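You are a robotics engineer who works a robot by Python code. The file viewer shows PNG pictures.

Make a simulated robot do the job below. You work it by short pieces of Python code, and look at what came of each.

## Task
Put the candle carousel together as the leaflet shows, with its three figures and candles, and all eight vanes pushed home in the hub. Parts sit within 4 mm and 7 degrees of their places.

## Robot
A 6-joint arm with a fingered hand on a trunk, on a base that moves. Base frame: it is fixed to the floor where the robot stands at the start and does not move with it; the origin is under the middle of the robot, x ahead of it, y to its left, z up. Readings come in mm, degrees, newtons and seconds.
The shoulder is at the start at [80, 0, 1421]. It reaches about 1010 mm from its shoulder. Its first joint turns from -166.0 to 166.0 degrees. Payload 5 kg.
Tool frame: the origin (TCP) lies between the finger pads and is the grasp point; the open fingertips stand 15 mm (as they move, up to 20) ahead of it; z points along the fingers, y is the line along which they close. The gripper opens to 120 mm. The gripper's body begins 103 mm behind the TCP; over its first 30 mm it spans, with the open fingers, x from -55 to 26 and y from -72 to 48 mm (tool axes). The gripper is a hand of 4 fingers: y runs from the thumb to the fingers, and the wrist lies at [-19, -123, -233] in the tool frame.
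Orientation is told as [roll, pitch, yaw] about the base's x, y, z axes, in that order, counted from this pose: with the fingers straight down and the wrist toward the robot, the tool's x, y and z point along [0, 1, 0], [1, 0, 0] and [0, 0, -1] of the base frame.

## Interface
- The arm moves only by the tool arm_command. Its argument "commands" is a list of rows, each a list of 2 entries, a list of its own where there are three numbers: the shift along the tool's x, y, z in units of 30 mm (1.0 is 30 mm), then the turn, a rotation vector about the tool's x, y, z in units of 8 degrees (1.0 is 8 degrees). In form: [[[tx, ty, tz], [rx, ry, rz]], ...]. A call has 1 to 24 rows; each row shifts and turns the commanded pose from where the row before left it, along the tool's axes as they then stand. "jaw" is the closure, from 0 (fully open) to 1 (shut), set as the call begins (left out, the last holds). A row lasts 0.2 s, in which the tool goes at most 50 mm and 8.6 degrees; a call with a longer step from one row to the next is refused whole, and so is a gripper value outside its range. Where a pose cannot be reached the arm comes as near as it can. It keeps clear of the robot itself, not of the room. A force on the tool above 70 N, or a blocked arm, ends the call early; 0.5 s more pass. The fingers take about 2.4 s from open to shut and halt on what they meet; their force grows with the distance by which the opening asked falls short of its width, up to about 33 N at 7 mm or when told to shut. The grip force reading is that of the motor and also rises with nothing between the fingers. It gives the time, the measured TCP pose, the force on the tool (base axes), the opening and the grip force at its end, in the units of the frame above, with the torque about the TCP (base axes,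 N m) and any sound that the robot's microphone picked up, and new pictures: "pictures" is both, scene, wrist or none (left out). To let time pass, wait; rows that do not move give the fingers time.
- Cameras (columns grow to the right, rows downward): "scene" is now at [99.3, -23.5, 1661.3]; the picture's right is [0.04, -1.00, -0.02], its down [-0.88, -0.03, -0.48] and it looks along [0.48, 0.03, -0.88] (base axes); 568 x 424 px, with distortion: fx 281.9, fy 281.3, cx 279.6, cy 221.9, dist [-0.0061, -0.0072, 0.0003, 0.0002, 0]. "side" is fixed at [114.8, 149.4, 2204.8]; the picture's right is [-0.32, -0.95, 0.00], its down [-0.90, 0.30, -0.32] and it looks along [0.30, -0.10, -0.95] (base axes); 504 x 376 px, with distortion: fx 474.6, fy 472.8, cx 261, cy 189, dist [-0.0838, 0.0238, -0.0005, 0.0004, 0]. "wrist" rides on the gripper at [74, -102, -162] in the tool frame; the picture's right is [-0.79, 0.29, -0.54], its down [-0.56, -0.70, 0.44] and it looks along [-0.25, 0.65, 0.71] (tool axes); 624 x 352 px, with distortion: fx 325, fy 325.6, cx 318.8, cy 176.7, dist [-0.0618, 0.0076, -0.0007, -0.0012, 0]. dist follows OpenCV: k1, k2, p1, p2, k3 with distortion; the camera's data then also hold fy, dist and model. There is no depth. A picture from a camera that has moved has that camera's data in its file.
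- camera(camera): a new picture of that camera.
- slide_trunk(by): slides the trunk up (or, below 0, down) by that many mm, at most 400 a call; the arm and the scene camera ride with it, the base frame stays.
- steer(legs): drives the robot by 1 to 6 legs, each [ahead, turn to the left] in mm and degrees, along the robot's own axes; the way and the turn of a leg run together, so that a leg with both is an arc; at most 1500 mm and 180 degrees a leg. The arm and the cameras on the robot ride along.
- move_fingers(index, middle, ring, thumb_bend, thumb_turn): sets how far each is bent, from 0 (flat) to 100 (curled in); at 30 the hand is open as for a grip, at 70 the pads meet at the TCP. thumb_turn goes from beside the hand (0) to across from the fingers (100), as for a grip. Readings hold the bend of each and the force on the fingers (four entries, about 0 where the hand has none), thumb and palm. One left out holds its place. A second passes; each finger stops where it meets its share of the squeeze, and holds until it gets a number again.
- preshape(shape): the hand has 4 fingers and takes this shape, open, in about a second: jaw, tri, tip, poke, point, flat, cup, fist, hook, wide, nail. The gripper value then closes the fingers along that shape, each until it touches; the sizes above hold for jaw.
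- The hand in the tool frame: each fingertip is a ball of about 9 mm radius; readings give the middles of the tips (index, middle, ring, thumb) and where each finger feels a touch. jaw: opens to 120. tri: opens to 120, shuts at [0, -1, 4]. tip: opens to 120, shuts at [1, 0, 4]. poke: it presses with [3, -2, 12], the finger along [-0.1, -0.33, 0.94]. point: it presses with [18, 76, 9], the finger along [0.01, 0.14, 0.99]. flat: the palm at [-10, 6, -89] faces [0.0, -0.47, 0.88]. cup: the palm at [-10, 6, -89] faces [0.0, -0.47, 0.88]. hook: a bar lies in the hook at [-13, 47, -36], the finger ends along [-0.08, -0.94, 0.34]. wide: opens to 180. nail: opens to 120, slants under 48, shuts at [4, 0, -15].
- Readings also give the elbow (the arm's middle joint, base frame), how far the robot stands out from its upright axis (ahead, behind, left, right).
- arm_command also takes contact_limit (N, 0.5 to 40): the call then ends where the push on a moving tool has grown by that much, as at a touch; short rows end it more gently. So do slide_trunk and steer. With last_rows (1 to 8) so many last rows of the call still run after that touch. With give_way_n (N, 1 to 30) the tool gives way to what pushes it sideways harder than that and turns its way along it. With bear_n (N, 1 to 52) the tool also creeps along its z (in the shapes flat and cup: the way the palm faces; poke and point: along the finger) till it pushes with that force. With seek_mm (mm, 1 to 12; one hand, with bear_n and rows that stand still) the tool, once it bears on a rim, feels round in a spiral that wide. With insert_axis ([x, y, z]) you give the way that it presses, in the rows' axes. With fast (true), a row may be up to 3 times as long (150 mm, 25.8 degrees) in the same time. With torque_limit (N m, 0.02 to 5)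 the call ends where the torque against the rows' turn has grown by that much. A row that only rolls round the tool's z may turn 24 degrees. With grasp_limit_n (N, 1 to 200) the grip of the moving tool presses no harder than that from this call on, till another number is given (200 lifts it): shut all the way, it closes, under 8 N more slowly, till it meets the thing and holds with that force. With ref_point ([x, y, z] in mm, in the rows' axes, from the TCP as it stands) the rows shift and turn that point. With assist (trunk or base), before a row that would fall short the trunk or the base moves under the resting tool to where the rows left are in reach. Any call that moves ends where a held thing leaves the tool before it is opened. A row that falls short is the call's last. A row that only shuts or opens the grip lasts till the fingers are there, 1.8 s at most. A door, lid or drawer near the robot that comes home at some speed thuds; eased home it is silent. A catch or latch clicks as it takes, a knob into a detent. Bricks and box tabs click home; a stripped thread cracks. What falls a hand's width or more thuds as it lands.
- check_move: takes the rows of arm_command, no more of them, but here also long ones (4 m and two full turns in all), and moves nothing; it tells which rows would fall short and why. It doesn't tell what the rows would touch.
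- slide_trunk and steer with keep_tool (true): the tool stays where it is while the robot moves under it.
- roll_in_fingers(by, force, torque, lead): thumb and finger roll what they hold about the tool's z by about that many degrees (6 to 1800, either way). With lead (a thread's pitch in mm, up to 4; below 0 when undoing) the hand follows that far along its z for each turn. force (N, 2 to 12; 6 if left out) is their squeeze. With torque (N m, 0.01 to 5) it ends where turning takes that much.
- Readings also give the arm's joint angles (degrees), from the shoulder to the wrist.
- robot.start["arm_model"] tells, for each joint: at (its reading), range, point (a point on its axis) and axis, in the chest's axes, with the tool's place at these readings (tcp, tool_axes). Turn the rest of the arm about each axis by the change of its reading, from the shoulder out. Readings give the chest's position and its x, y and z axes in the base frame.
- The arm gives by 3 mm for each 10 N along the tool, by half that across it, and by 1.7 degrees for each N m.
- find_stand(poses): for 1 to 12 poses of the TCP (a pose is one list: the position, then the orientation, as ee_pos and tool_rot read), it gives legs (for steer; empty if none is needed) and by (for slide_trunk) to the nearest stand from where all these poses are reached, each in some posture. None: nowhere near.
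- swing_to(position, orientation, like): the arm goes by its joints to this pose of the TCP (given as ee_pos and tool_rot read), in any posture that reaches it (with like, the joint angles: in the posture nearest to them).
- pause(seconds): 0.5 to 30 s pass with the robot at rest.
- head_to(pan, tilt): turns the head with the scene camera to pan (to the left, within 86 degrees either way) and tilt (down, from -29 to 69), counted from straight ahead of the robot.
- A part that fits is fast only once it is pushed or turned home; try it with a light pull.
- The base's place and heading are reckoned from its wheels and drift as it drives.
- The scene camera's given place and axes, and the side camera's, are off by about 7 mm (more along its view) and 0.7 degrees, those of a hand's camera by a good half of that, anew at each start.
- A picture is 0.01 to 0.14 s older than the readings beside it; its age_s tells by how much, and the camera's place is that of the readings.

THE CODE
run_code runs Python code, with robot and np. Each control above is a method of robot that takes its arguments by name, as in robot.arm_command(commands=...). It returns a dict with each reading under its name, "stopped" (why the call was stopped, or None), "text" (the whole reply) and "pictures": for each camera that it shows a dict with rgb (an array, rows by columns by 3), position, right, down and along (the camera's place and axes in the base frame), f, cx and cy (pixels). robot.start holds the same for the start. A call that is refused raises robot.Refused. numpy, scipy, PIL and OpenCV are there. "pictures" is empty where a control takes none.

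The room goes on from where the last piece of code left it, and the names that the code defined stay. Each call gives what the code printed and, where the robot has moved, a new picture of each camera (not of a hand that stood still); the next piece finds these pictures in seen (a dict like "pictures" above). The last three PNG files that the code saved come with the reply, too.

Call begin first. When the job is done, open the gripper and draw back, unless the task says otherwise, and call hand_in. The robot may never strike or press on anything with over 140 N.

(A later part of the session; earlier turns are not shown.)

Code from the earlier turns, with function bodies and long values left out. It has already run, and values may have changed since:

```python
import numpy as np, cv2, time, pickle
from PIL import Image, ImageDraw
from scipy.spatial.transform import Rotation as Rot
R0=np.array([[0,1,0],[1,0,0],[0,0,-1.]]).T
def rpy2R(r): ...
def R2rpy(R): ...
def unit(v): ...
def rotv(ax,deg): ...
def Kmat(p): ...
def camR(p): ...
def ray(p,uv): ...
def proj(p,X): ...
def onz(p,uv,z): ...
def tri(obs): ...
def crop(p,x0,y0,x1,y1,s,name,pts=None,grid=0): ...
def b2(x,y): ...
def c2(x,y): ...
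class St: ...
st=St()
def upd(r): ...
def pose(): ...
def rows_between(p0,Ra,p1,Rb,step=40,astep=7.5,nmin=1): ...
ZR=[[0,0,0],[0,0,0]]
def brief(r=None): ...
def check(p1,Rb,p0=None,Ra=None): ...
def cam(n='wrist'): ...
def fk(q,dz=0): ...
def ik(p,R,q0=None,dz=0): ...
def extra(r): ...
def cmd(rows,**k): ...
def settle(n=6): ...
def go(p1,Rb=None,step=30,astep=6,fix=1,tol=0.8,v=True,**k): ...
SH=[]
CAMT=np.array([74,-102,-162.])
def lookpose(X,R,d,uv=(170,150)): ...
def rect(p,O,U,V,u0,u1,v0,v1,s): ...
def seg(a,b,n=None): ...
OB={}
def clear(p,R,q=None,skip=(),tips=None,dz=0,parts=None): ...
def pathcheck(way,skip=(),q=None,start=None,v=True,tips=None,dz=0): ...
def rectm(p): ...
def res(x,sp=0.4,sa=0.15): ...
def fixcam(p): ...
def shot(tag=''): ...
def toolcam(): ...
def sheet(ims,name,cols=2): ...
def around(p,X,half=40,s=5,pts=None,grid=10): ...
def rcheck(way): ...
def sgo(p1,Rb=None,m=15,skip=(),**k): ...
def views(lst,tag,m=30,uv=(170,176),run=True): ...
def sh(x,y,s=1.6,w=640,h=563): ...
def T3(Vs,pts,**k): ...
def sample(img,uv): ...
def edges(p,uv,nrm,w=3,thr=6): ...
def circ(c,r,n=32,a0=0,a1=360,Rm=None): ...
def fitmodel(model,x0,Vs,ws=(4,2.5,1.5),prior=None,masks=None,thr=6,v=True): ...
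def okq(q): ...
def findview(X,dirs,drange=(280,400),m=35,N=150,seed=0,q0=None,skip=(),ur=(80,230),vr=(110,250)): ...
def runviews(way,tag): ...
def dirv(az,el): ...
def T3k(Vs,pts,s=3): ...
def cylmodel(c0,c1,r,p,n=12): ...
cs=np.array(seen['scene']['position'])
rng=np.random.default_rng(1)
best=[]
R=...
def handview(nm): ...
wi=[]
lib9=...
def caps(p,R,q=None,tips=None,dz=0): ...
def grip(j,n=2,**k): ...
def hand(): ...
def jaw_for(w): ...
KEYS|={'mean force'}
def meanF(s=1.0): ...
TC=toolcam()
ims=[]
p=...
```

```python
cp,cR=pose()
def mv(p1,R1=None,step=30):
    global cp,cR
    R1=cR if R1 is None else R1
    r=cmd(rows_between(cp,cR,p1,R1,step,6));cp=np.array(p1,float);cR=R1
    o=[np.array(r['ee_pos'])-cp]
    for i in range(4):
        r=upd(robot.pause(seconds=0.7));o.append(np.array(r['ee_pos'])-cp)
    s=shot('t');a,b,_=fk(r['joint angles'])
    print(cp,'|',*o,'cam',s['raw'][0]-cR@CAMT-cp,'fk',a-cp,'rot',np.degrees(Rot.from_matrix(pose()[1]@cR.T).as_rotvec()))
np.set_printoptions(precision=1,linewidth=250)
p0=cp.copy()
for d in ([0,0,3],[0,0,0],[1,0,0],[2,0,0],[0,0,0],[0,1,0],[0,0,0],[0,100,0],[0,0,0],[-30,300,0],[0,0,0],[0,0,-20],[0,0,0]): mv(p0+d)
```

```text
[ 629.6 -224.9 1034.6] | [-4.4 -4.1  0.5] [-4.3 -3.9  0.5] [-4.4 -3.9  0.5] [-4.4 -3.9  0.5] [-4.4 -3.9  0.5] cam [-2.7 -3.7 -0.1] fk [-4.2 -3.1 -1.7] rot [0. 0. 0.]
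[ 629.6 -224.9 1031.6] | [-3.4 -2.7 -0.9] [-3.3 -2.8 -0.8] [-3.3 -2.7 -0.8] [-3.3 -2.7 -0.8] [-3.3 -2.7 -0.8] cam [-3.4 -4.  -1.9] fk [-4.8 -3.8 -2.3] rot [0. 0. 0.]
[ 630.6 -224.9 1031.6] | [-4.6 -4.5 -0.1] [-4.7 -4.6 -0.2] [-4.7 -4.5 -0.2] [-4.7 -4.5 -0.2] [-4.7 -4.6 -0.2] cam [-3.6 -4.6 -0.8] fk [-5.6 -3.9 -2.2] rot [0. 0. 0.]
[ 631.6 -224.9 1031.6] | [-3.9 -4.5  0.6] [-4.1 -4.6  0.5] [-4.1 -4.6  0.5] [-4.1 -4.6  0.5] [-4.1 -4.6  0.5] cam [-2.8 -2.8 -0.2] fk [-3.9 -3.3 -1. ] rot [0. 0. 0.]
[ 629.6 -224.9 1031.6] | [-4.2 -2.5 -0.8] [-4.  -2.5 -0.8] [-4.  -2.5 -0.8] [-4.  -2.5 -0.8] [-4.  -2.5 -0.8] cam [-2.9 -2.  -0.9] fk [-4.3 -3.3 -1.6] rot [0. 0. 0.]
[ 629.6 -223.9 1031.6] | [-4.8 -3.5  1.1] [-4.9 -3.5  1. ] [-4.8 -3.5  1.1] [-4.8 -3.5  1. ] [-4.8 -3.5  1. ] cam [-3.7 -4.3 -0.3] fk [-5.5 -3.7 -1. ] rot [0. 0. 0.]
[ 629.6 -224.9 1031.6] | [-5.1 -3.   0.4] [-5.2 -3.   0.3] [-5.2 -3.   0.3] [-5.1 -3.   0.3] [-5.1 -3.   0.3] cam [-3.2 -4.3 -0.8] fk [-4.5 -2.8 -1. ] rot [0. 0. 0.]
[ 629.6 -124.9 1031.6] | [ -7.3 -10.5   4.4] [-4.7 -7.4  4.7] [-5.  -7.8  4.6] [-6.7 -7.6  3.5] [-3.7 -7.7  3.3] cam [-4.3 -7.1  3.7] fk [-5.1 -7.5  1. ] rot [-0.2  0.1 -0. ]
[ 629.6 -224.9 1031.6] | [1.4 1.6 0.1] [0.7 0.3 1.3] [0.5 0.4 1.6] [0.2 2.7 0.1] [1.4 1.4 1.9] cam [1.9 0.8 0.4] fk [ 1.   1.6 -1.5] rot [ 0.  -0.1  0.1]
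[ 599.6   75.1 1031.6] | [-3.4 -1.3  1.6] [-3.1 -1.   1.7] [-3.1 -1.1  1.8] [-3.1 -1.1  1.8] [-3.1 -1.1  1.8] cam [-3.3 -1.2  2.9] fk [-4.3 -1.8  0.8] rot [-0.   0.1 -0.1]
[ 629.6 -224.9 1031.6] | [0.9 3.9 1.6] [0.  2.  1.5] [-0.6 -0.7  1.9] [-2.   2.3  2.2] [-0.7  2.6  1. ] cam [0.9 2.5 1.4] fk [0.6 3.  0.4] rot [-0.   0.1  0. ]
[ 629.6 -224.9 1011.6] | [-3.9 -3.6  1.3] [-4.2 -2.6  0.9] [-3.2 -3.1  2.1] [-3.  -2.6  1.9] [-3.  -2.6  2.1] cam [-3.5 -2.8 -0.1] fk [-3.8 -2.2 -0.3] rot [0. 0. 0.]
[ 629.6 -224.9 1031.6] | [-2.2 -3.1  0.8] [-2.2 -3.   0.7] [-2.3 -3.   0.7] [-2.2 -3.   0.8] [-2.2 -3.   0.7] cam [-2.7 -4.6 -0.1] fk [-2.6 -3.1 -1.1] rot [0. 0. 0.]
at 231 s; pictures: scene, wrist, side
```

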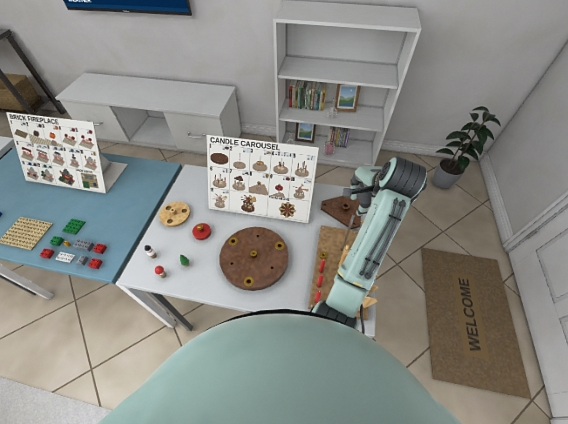

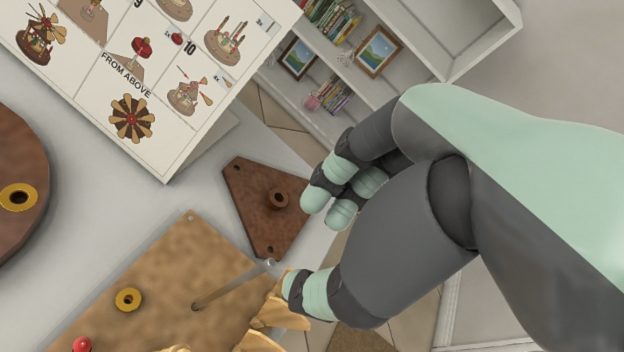

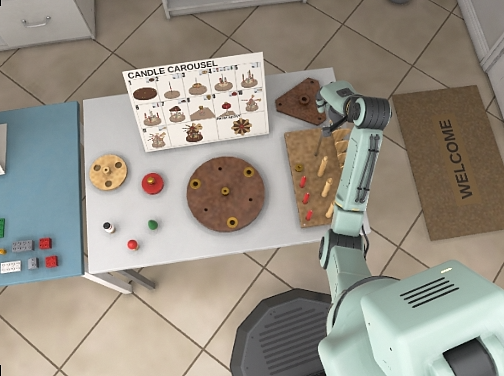

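```python
lib10=r'''
def mpose(): return np.array(st.r['ee_pos'],float), rpy2R(st.r['tool_rot'])
def pose(): return st.cp.copy(),st.cR.copy()
def rebase():
    st.cp,st.cR=mpose();st.n=1
def blend():
    p,R=mpose();st.n=min(st.n+1,5);g=1/st.n
    if np.linalg.norm(p-st.cp)>5: print('   (rebase %s)'%(p-st.cp));rebase();return
    st.cp=st.cp+g*(p-st.cp);st.cR=Rot.from_rotvec(g*Rot.from_matrix(R@st.cR.T).as_rotvec()).as_matrix()@st.cR
def cmd(rows,**k):
    r=upd(robot.arm_command(commands=rows,**k)); extra(r)
    for t,w in rows:
        st.cp=st.cp+st.cR@np.array(t,float)*30;st.cR=st.cR@Rot.from_rotvec(np.radians(np.array(w,float)*8)).as_matrix()
    st.short='out of reach' in r['text']
    if r['stopped'] or st.short or 'bear_n' in k or 'give_way_n' in k: rebase()
    return r
def rows_ease(p0,Ra,p1,Rb,step=25,astep=5,ref=None):
    p0=np.array(p0,float);p1=np.array(p1,float);rv=Rot.from_matrix(Ra.T@Rb).as_rotvec()
    L=max(np.linalg.norm(p1-p0)/step,np.degrees(np.linalg.norm(rv))/astep)
    if L<=0.3: w=[1.]
    else:
        n=int(np.ceil(L))+3 if L>2 else int(np.ceil(L))+1
        w=[min(1,(i+1)/4,(n-i)/4) for i in range(n)]
        while sum(w)<L: w.insert(len(w)//2,1)
    s=np.cumsum(w)/sum(w);rows=[];p,R=p0,Ra;ref=np.zeros(3) if ref is None else np.array(ref,float)
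    for t in s:
        Rn=Ra@Rot.from_rotvec(rv*t).as_matrix();pn=(p0+Ra@ref)*(1-t)+(p1+Rb@ref)*t-Rn@ref
        rows.append([list(map(float,R.T@(pn-p)/30)),list(map(float,np.degrees(Rot.from_matrix(R.T@Rn).as_rotvec())/8))]);p,R=pn,Rn
    return rows
def go(p1,Rb=None,step=25,astep=5,fix=1,v=True,ref=None,**k):
    p0,Ra=pose();p1=np.array(p1,float)
    if Rb is None: Rb=Ra
    big=np.linalg.norm(p1-p0)>15 or Rot.from_matrix(Ra.T@Rb).magnitude()>0.07
    pa=p1 if not(big and fix) else p1+(unit(p0-p1) if np.linalg.norm(p0-p1)>2 else np.array([0,0,1]))*1.0
    rows=rows_ease(p0,Ra,pa,Rb,step,astep,ref)
    for i in range(0,len(rows),24):
        r=cmd(rows[i:i+24],**k)
        if r['stopped'] or st.short:
            brief(); raise RuntimeError('stopped '+str(r['stopped']))
    r=settle()
    if big and fix:
        r=cmd(rows_between(*pose(),p1,Rb)+[ZR]); r=settle()
    if fix or not big: blend()
    if v: brief()
    return r
def step(d,R=None,**k): return go(pose()[0]+np.array(d,float),R,**k)
def touch(d,lim=3,per=3,**k):
    p0,Ra=pose();d=np.array(d,float)
    r=cmd(rows_between(p0,Ra,p0+d,Ra,step=max(per,np.linalg.norm(d)/24+1e-6)),contact_limit=lim,**k)
    s=r['stopped'];brief();f=meanF();print('   moved',mpose()[0]-p0,'meanF',f);return s
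'''
open('lib10.py','w').write(lib10); exec(lib10)
st.cp=cp+[-3.4,-3.2,0.6];st.cR=cR;st.n=4
go([626,-224.3,1000],rpy2R([0,0,0]))
s=shot('rod');around(s,[627.7,-224.2,930],60,8,pts=np.vstack([circ([627.7,-224.2,975.5],4,12)[0],circ([627.7,-224.2,761],4,12)[0]])).save('a.png')
```

```text
t 234.0 pos [627.5, -224.0, 998.7] rot [-0.2, -0.1, 0.3] F [-0.3, -1.2, 0.3] M [0.0, -0.01, -0.01] w 40.9 gf 0.0 stop: None
at 234 s; pictures: scene, wrist, side, a.png
```

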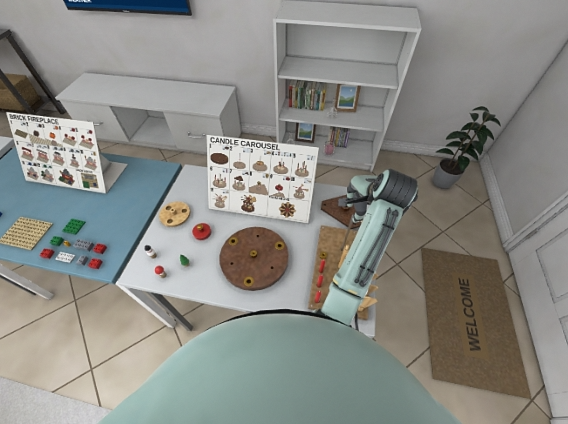

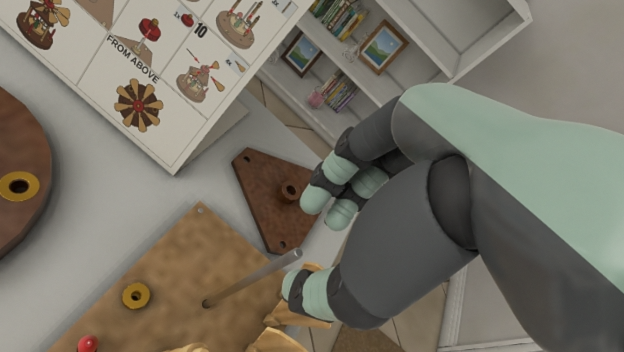

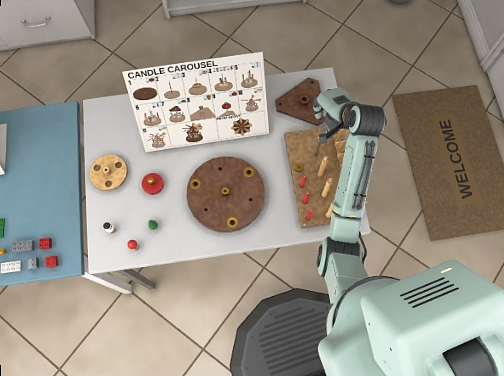

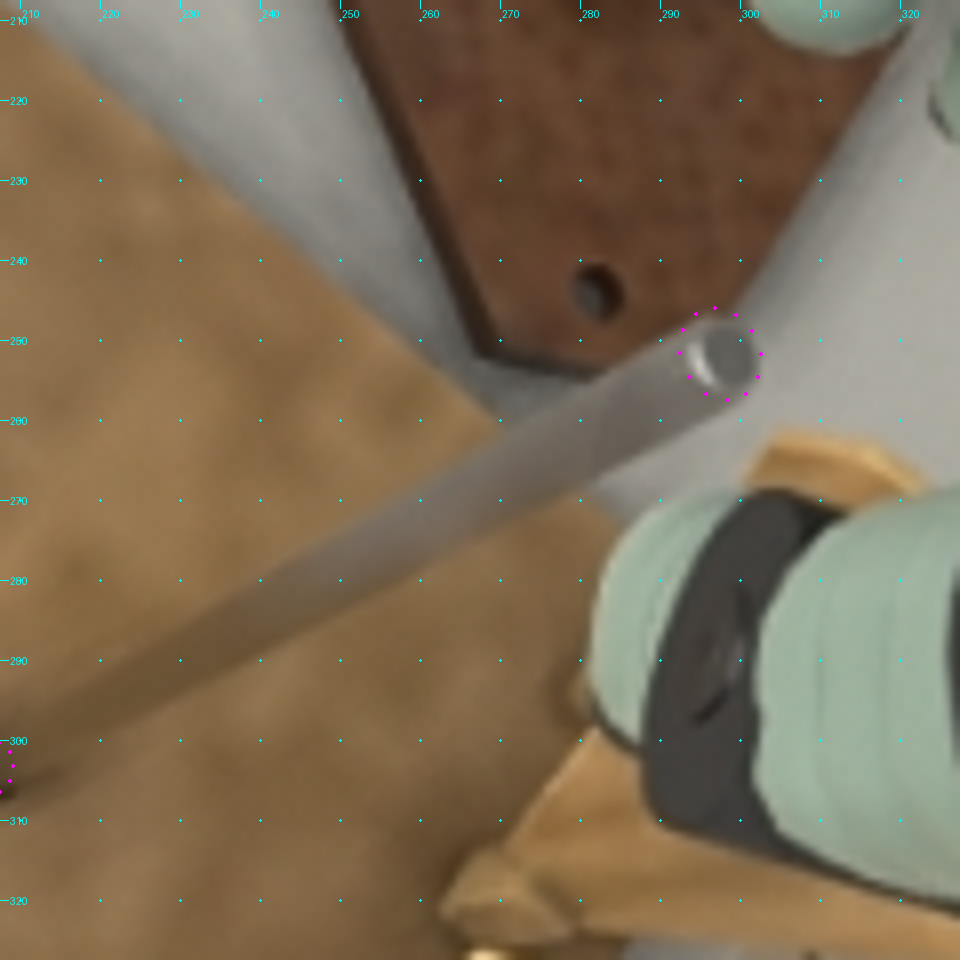

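```python
go([626,-224.3,950],rpy2R([0,0,0]),step=10)
F0=meanF();print(F0)
grip(jaw_for(16));s0=shot('rod')
grip(1.0,n=8,grasp_limit_n=12);print(meanF());brief()
s=shot('rod');sheet([crop(a,180,170,380,330,4.5,None) for a in (s0,s)],'a.png')
```

```text
t 237.9 pos [626.3, -225.3, 951.9] rot [0.0, 0.1, -0.1] F [0.0, 0.0, 0.0] M [0.0, 0.0, -0.03] w 40.9 gf 0.0 stop: None
[ 0.2  0.  -0.1]
  w 17.4 gf 0.0 ff [0.0, 0.0, 0.0, 0.0, 0.0, 0.0] tips [[10.8, 16.8, 4.5], [-10.4, 17.4, 4.9], [-32.9, -8.1, -64.0], [0.0, -17.9, 3.1]] 
   >> touch: [[3.6, 10.3, -12.6], -, -, -]
  w 0.0 gf 12.2 ff [1.2, 0.1, 0.0, 0.0, 0.0, 0.1] tips [[11.9, 2.5, 3.5], [-11.9, 1.4, 3.3], [-32.8, -4.8, -77.6], [0.4, -4.1, 0.6]] [[4.1, 9.8, -13.5], None, None, None]
[-0.4 -0.1  0.2]
t 245.0 pos [626.3, -225.4, 951.6] rot [0.0, 0.1, -0.1] F [-0.3, 0.1, 0.6] M [0.0, 0.0, -0.04] w 0.0 gf 12.1 stop: None
at 245 s; pictures: scene, wrist, side, a.png
```

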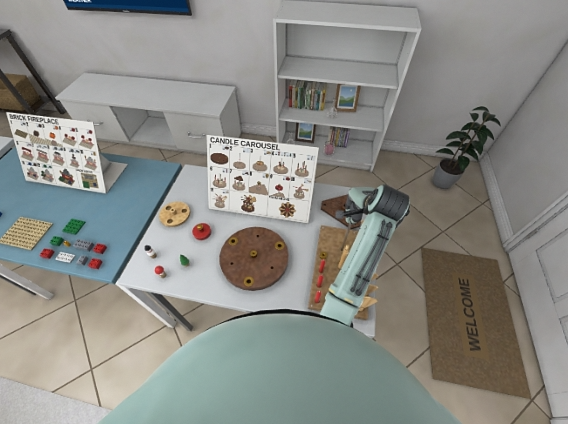

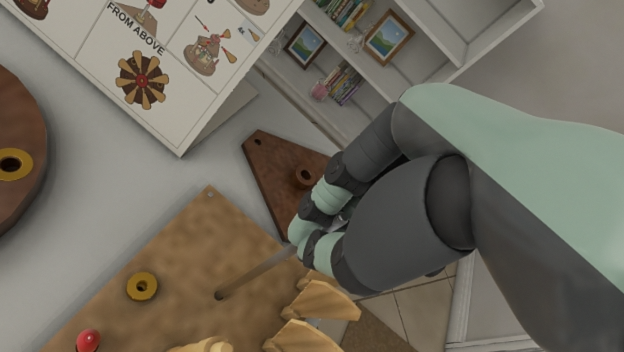

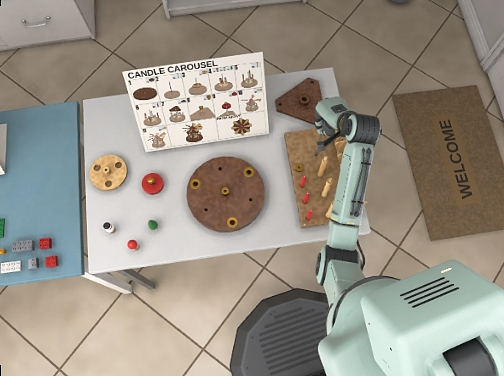

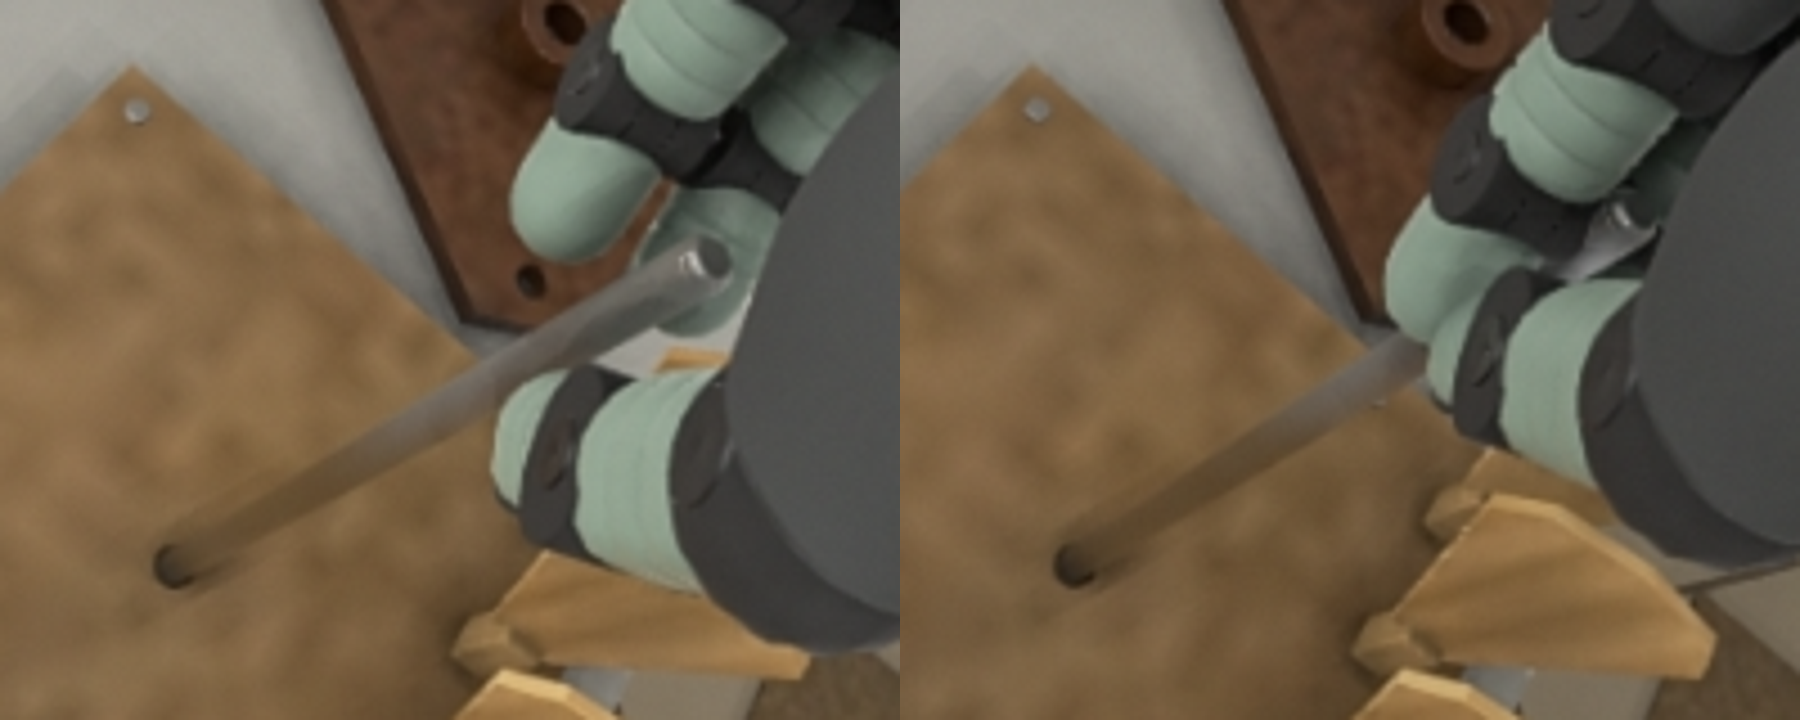

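```python
grip(jaw_for(40),n=4)
go([626,-224.3,1010],step=10)
upd(robot.preshape(shape='tip'));grip(jaw_for(36))
s=shot('rod')
go([627.7,-224.3,995]);s1=shot('rod')
sheet([around(a,[627.7,-224.2,975],25,12,pts=circ([627.7,-224.2,975.5],4,12)[0]) for a in (s,s1)],'a.png')
```

```text
w 40.2 gf 0.1 ff [0.1, 0.0, 0.0, 0.0, 0.0, 0.0] tips [[10.7, 28.6, 4.4], [-11.5, 28.3, 4.2], [-33.6, -8.8, -65.4], [0.4, -30.7, 4.0]] 
t 251.9 pos [626.0, -223.7, 1009.7] rot [0.0, 0.1, -0.1] F [-1.3, -0.3, -0.4] M [0.0, 0.05, 0.03] w 40.2 gf 0.1 stop: None
  w 34.0 gf 0.1 ff [0.0, 0.1, 0.0, 0.0, 0.0, 0.0] tips [[0.7, 26.6, 5.3], [-12.2, -5.6, -56.6], [-33.2, -9.0, -65.1], [0.2, -27.8, 3.9]] 
t 258.7 pos [629.8, -224.8, 996.7] rot [0.0, 0.1, -0.1] F [-0.4, -0.1, -0.5] M [0.01, -0.01, 0.02] w 34.0 gf 0.0 stop: None
at 259 s; pictures: scene, wrist, side, a.png
```

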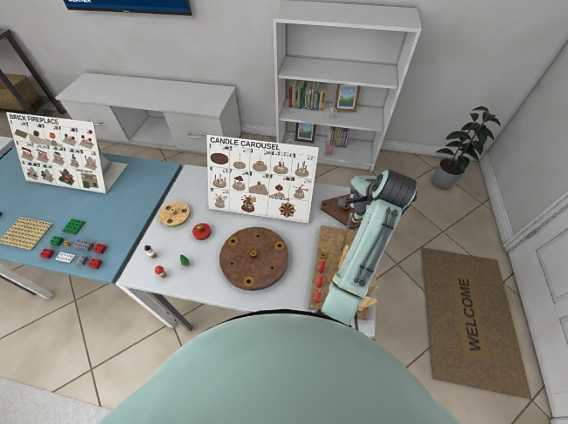

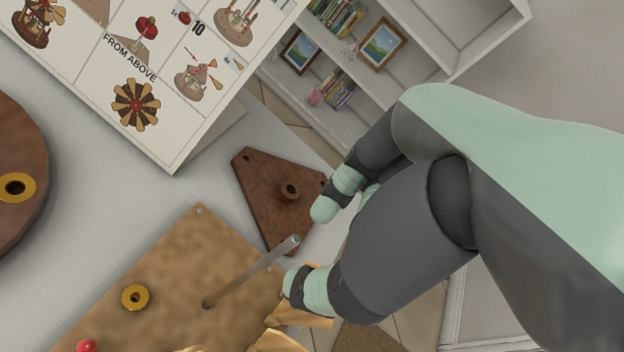

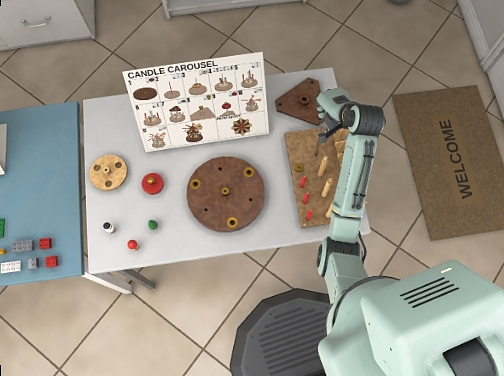

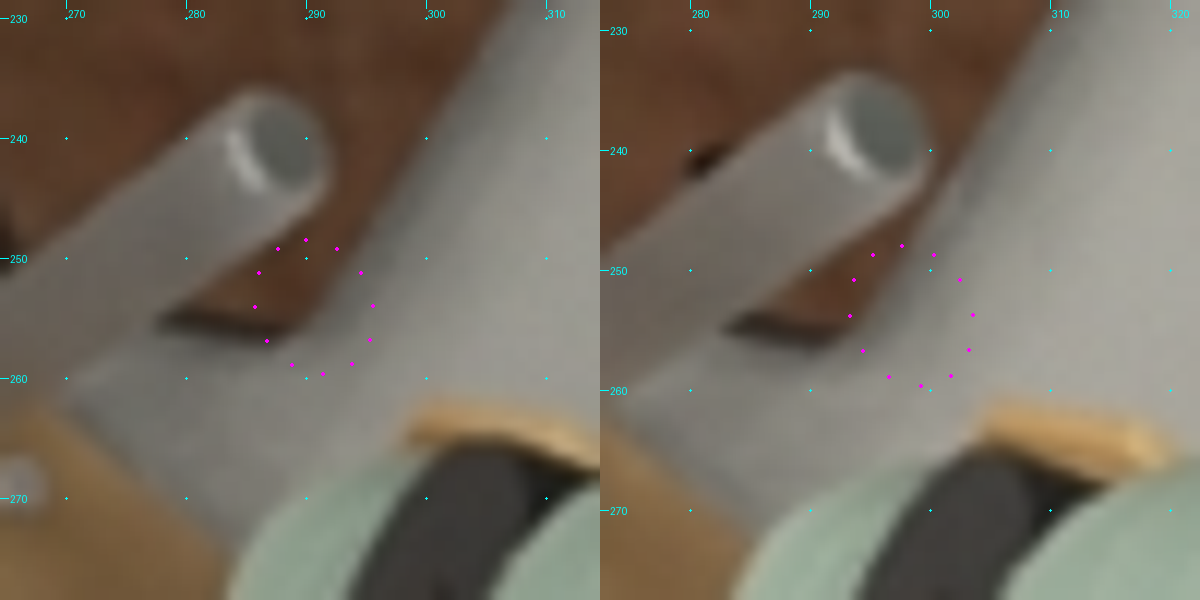

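```python
a=onz(s,(287.6,240.6),975.3);b=onz(s1,(295.4,238.6),975.3);print(a,b)
top=(a+b)/2;foot=np.array([627.7,-224.2,756]);ax=unit(top-foot);print(np.degrees(np.arccos(ax[2])))
Rg=Rot.align_vectors([ax],[[0,0,1]])[0].as_matrix()@R0
pg=top-ax*14-Rg@np.array([0.8,-0.6,0])
go(pg+ax*35,Rg);go(pg,Rg,step=10)
grip(jaw_for(14));s0=shot('rod')
grip(1.0,n=8,grasp_limit_n=12);print(meanF());brief()
s=shot('rod');sheet([crop(a,180,170,380,330,4.5,None) for a in (s0,s)],'a.png')
```

```text
[ 635.7 -218.4  975.3] [ 636.5 -218.3  975.3]
2.684051331856993
t 264.1 pos [637.3, -218.0, 996.9] rot [-1.2, 2.3, 0.3] F [0.1, 0.2, 0.4] M [-0.01, 0.0, -0.01] w 34.0 gf 0.0 stop: None
t 274.2 pos [636.3, -217.3, 962.3] rot [-1.2, 2.3, 0.3] F [-0.2, -0.5, 0.5] M [0.01, -0.01, 0.02] w 34.0 gf 0.1 stop: None
  w 13.4 gf 0.1 ff [0.0, 0.0, 0.0, 0.0, 0.0, 0.0] tips [[1.8, 16.4, 4.7], [-12.2, -5.6, -56.6], [-33.2, -9.0, -65.1], [-0.2, -16.9, 3.5]] 
  w 0.1 gf 12.9 ff [0.1, 0.0, 0.0, 0.0, 0.0, 0.0] tips [[3.2, 4.1, 4.8], [-11.6, -4.9, -56.2], [-33.5, -7.8, -65.7], [-1.2, -10.0, 4.1]] 
[-0.1 -0.1  0.1]
t 283.4 pos [637.2, -218.7, 961.2] rot [-1.2, 2.3, 0.3] F [0.0, -0.5, 0.0] M [0.02, -0.01, 0.0] w 0.1 gf 12.3 stop: None
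at 284 s; pictures: scene, wrist, side, a.png
```

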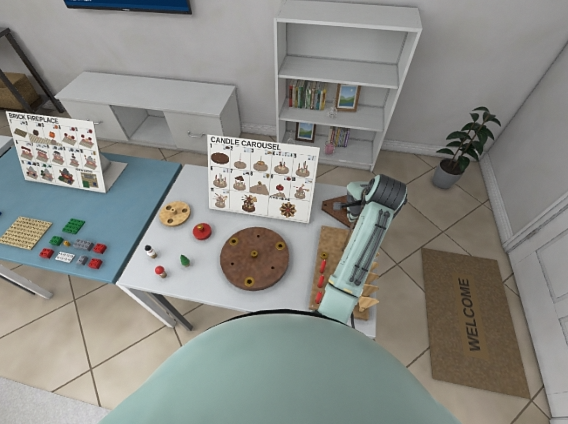

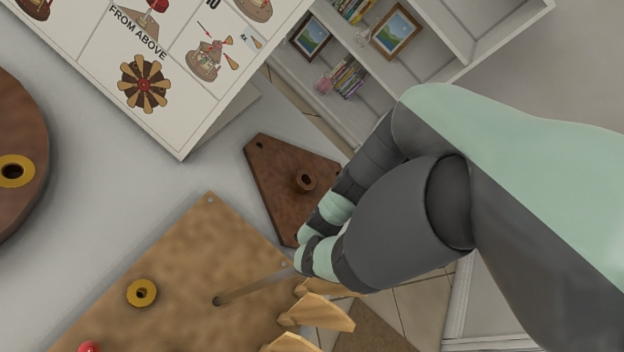

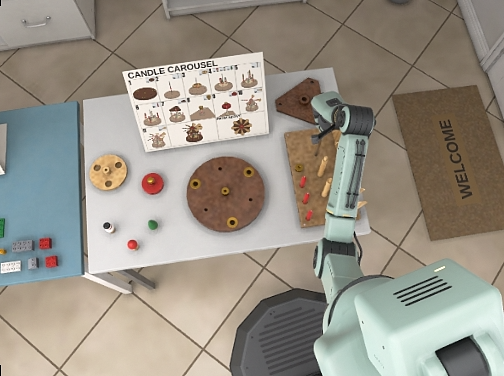

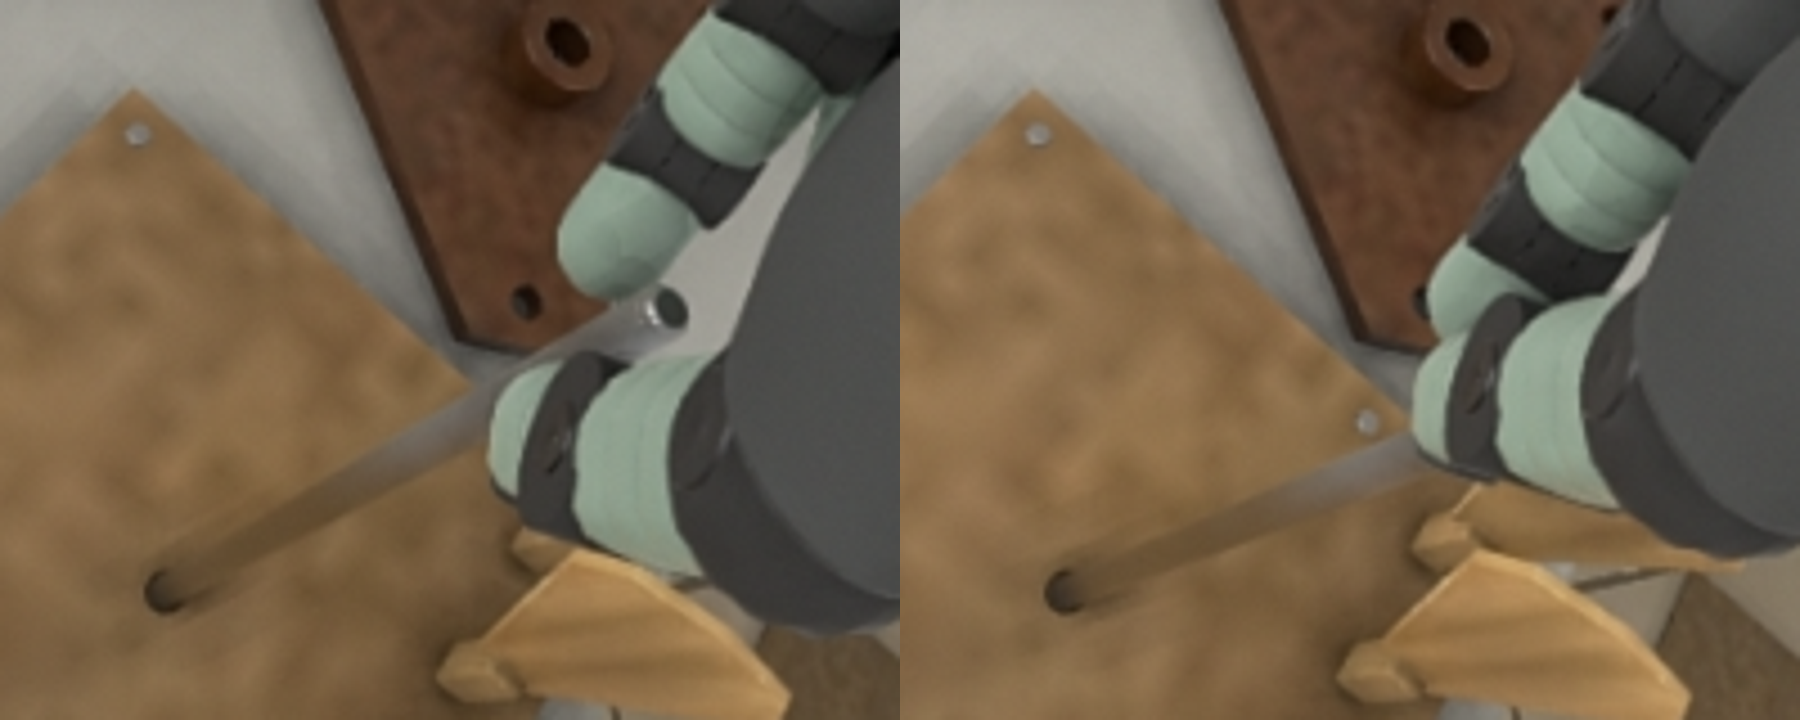

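```python
def tool_onz(uv,z): return onz(TC,uv,z)
uv=(180+668/4.5-.5,170+308/4.5-.5)
for z in(-12,-14,-16): print(tool_onz(uv,z))
print(s0['tips'], st.r['text'])
grip(jaw_for(40),n=4)
s=shot('rod');crop(s,180,170,380,330,6,'a.png',grid=10)
```

```text
[ -1.4  -0.8 -12. ]
[ -0.4  -2.2 -14. ]
[  0.6  -3.5 -16. ]
[[  1.8  16.4   4.7]
 [-12.2  -5.6 -56.6]
 [-33.2  -9.  -65.1]
 [ -0.2 -16.9   3.5]] clock: 283.4
ee_pos: [637.2, -218.7, 961.2]
tool_rot: [-1.2, 2.3, 0.3]
force: [0.0, -0.5, 0.0]
mean force: [-0.07, -0.09, 0.13]
moment: [0.02, -0.01, 0.0]
gripper_width: 0.1
finger_force: 12.3
shape: tip
bend: [68.0, 93.0, 95.0, 70.0, 100.0]
finger forces: [0.0, 0.1, 0.1, 0.1, 0.0, 0.0]
fingertips: [[3.2, 4.1, 4.8], [-11.6, -4.9, -56.2], [-33.5, -7.8, -65.7], [-1.2, -10.0, 4.1]]
joint angles: [26.4, 21.1, 0.0, 100.8, 13.4, -89.3, -23.4]
elbow: [242.9, -82.0, 1054.1]
trunk travel left (down, up): [-700.0, 140.0]
robot x, y, heading: [0.8, 0.7, 0.1]
stands out: [692.0, 296.0, 338.0, 340.0]
chest position: [3.9, -18.4, 1422.8]
chest axes: [[1.0, 0.0, -0.0025], [0.0, 0.9999, 0.0122], [0.0025, -0.0122, 0.9999]]
head pan, tilt: [2.1, 55.1]
  w 40.1 gf 0.0 ff [0.0, 0.1, 0.0, 0.0, 0.0, 0.0] tips [[0.9, 28.5, 4.1], [-9.9, -4.4, -55.4], [-33.5, -7.8, -65.7], [0.1, -29.3, 3.2]]
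at 288 s; pictures: scene, wrist, side, a.png
```

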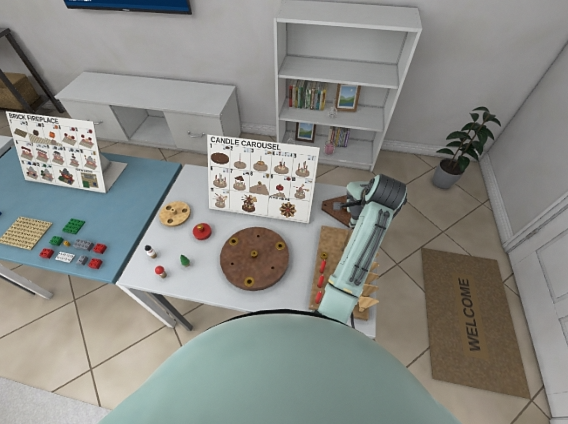

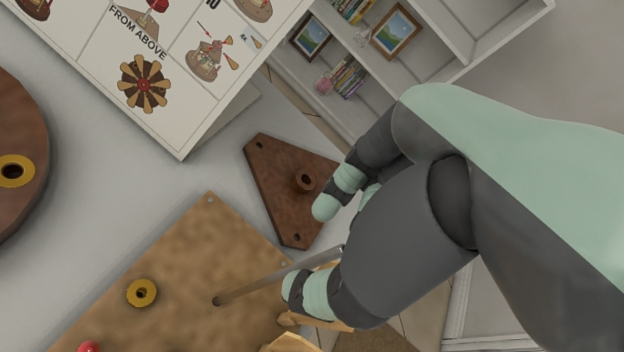

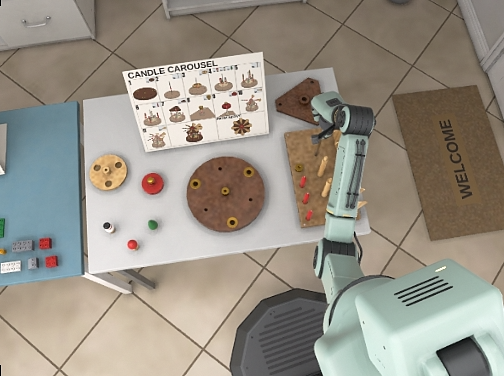

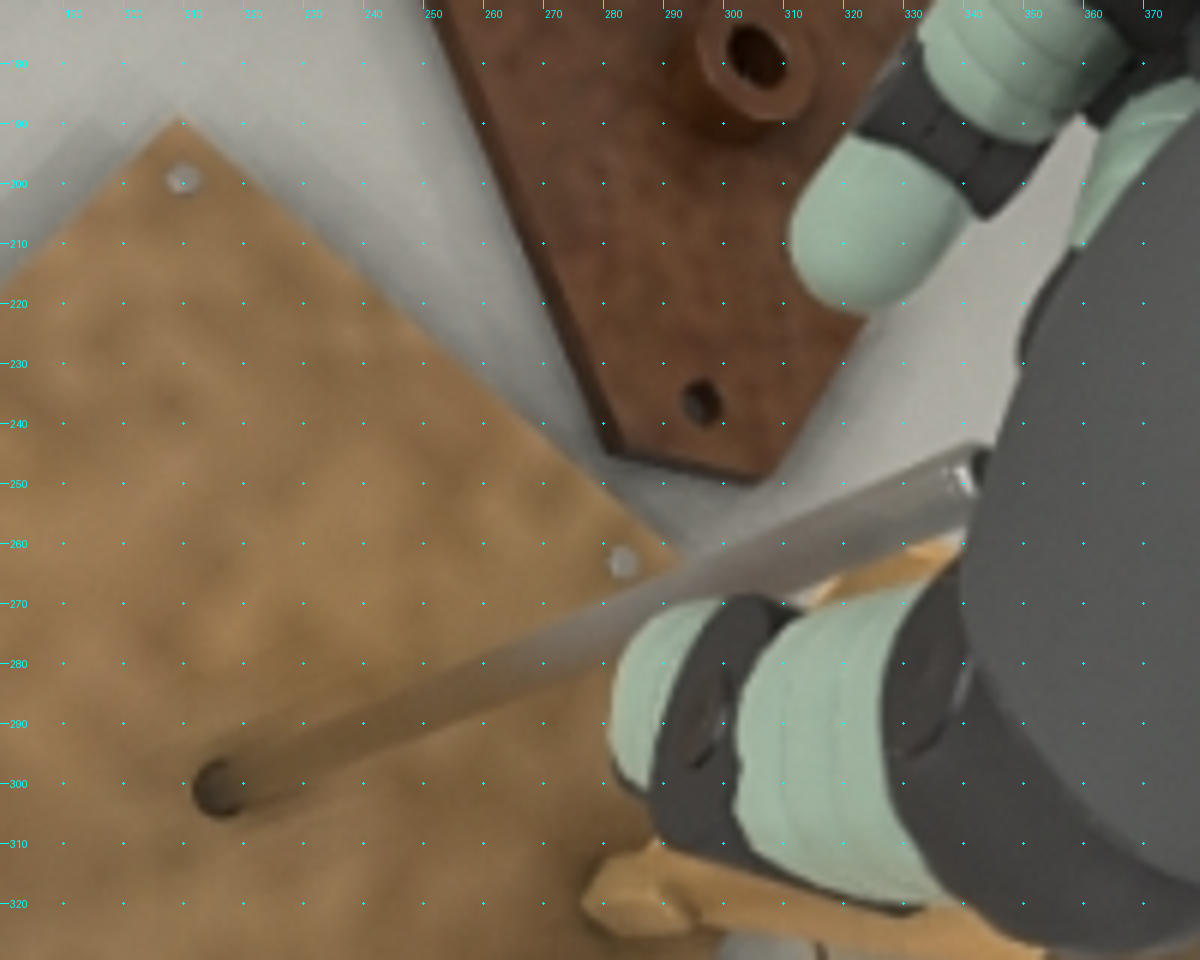

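```python
step([0,0,32],step=10)
s=shot('rod');crop(s,280,220,340,280,14,'a.png',grid=5)
```

```text
t 292.1 pos [636.0, -217.6, 993.7] rot [-1.2, 2.1, 0.0] F [-0.1, -0.8, 0.0] M [0.02, -0.01, 0.0] w 40.1 gf 0.0 stop: None
at 292 s; pictures: scene, wrist, side, a.png
```

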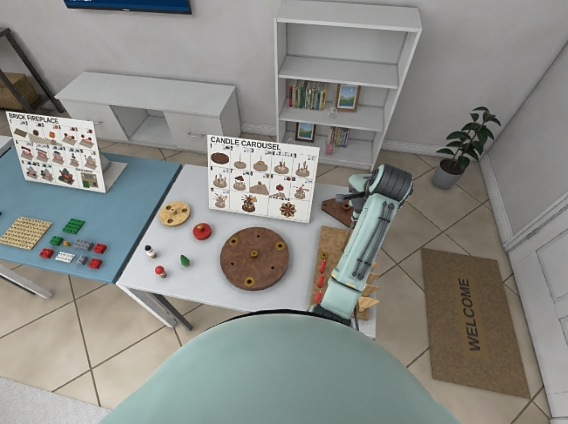

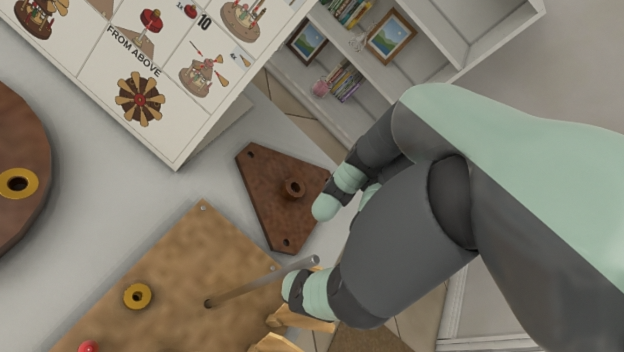

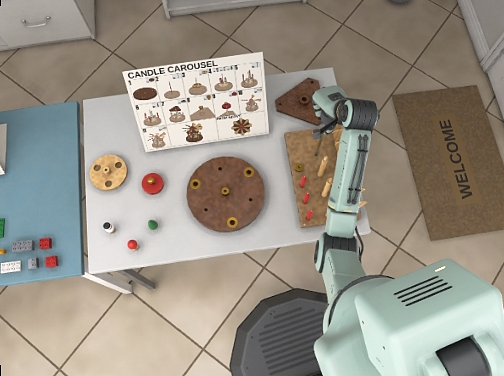

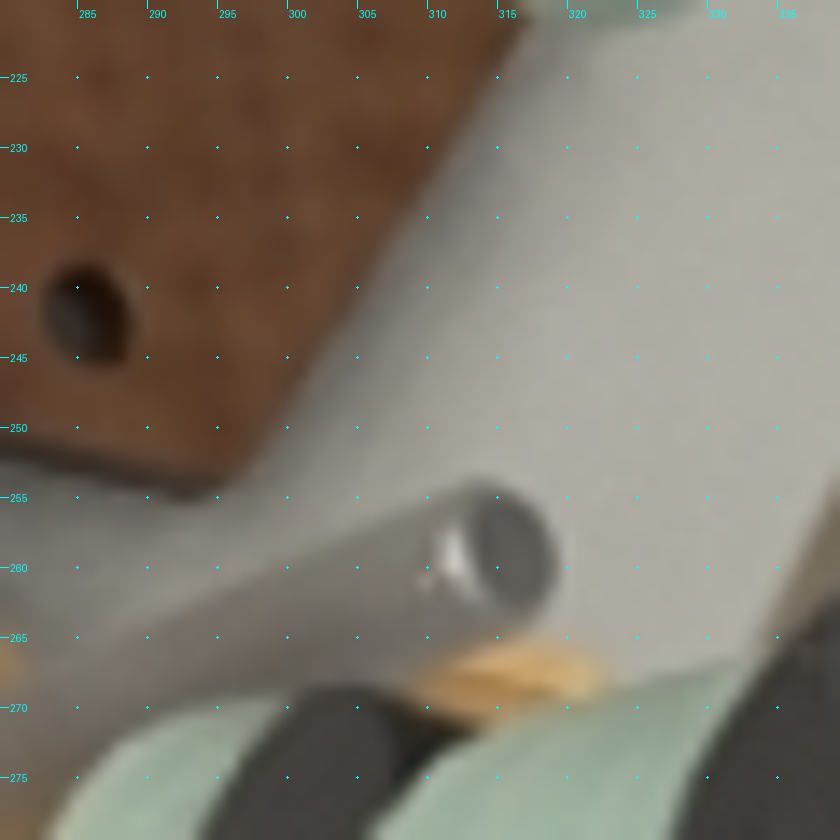

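```python
top=onz(s,(316,259),975.4);ax=unit(top-foot);print(top,np.degrees(np.arccos(ax[2])))
Rg=Rot.align_vectors([ax],[[0,0,1]])[0].as_matrix()@R0
pg=top-ax*12-Rg@np.array([0.8,-0.5,0])
go(pg+ax*30,Rg);go(pg,Rg,step=10)
grip(jaw_for(14));s0=shot('rod')
crop(s0,290,205,350,265,14,'a.png',grid=5,pts=proj(TC,np.vstack([circ([0.8,-.5,-12],3,12)[0]])))
```

```text
[ 635.9 -231.   975.4] 2.7911631879452163
t 297.5 pos [636.1, -231.6, 992.7] rot [1.6, 1.8, 0.3] F [-0.3, -0.2, 0.1] M [-0.01, 0.01, -0.04] w 40.1 gf 0.1 stop: None
t 302.2 pos [636.4, -231.0, 964.5] rot [1.6, 1.8, 0.3] F [-0.2, 0.1, 0.5] M [0.01, -0.01, -0.04] w 40.1 gf 0.0 stop: None
  w 11.8 gf 0.0 ff [0.0, 0.0, 0.1, 0.0, 0.0, 0.0] tips [[1.8, 15.7, 4.9], [-11.6, -4.9, -55.2], [-33.2, -8.4, -65.1], [-0.3, -17.8, 4.0]]
at 304 s; pictures: scene, wrist, side, a.png
```

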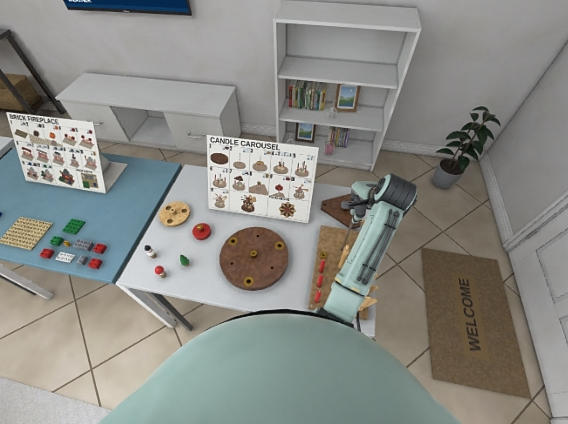

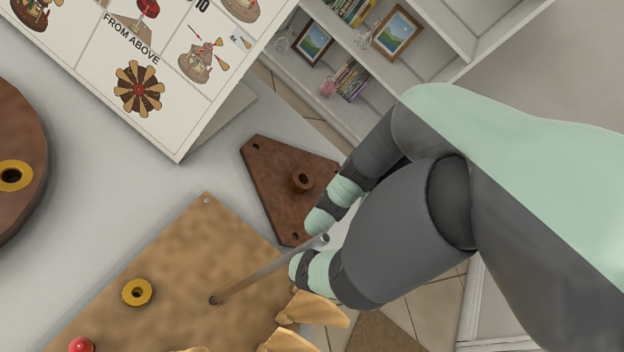

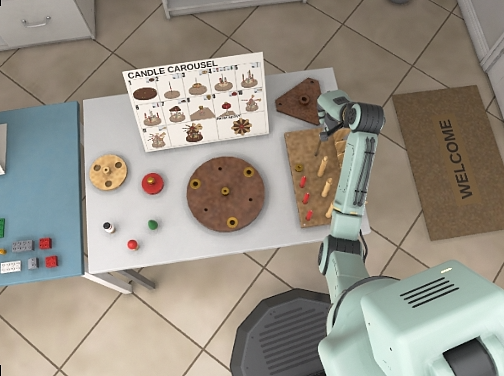

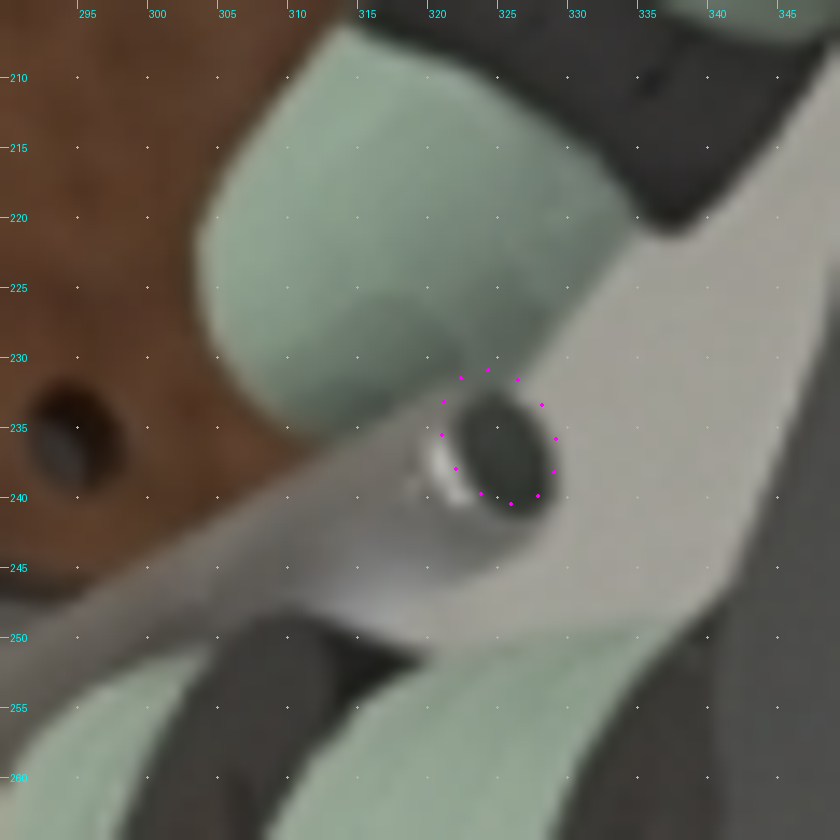

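```python
print(tool_onz((325.4,237.1),-11.7))
step(pose()[1]@[-0.7,0,0])
r=cmd([ZR],jaw=1.0,grasp_limit_n=5);hand()
for i in range(4): upd(robot.pause(seconds=1));hand()
s=shot('rod');crop(s,270,205,350,285,10,'a.png',grid=5)
```

```text
[  0.2  -1.1 -11.7]
t 305.5 pos [635.8, -231.6, 964.2] rot [1.6, 1.8, 0.3] F [-0.2, -0.2, 0.0] M [0.04, 0.04, 0.03] w 11.8 gf 0.0 stop: None
   >> touch: [[1.8, 3.0, 6.1], -, -, [1.3, -4.7, 4.8]]
  w 0.0 gf 5.0 ff [5.8, 0.0, 0.0, 0.0, 5.7, 0.0] tips [[2.7, 9.5, 6.5], [-12.3, -3.8, -61.0], [-32.9, -8.5, -70.4], [0.4, -12.0, 3.8]] [[1.8, 3.0, 6.1], None, None, [1.3, -4.7, 4.8]]
  w 0.0 gf 5.7 ff [6.4, 0.0, 0.0, 0.0, 6.1, 0.0] tips [[2.6, 9.0, 5.8], [-12.4, -3.5, -66.6], [-33.0, -6.2, -75.7], [0.5, -12.7, 4.4]] [[1.5, 2.7, 5.9], None, None, [0.6, -5.3, 3.0]]
  w 0.0 gf 5.6 ff [6.2, 0.0, 0.0, 0.0, 6.1, 0.1] tips [[2.6, 9.0, 5.8], [-12.4, -3.5, -66.6], [-33.0, -6.2, -75.7], [0.5, -12.7, 4.4]] [[2.1, 3.3, 5.9], None, None, [0.6, -5.1, 4.6]]
  w 0.0 gf 5.1 ff [6.1, 0.0, 0.1, 0.0, 6.1, 0.1] tips [[2.6, 9.0, 5.8], [-12.4, -3.5, -66.6], [-33.0, -6.2, -75.7], [0.5, -12.7, 4.4]] [[2.4, 3.3, 6.1], None, None, [0.9, -5.4, 4.0]]
  w 0.0 gf 5.4 ff [6.2, 0.0, 0.1, 0.0, 6.2, 0.0] tips [[2.6, 9.0, 5.8], [-12.4, -3.5, -66.6], [-33.0, -6.2, -75.7], [0.5, -12.7, 4.4]] [[1.6, 2.4, 6.0], None, None, [1.1, -5.1, 4.0]]
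at 311 s; pictures: scene, wrist, side, a.png
```

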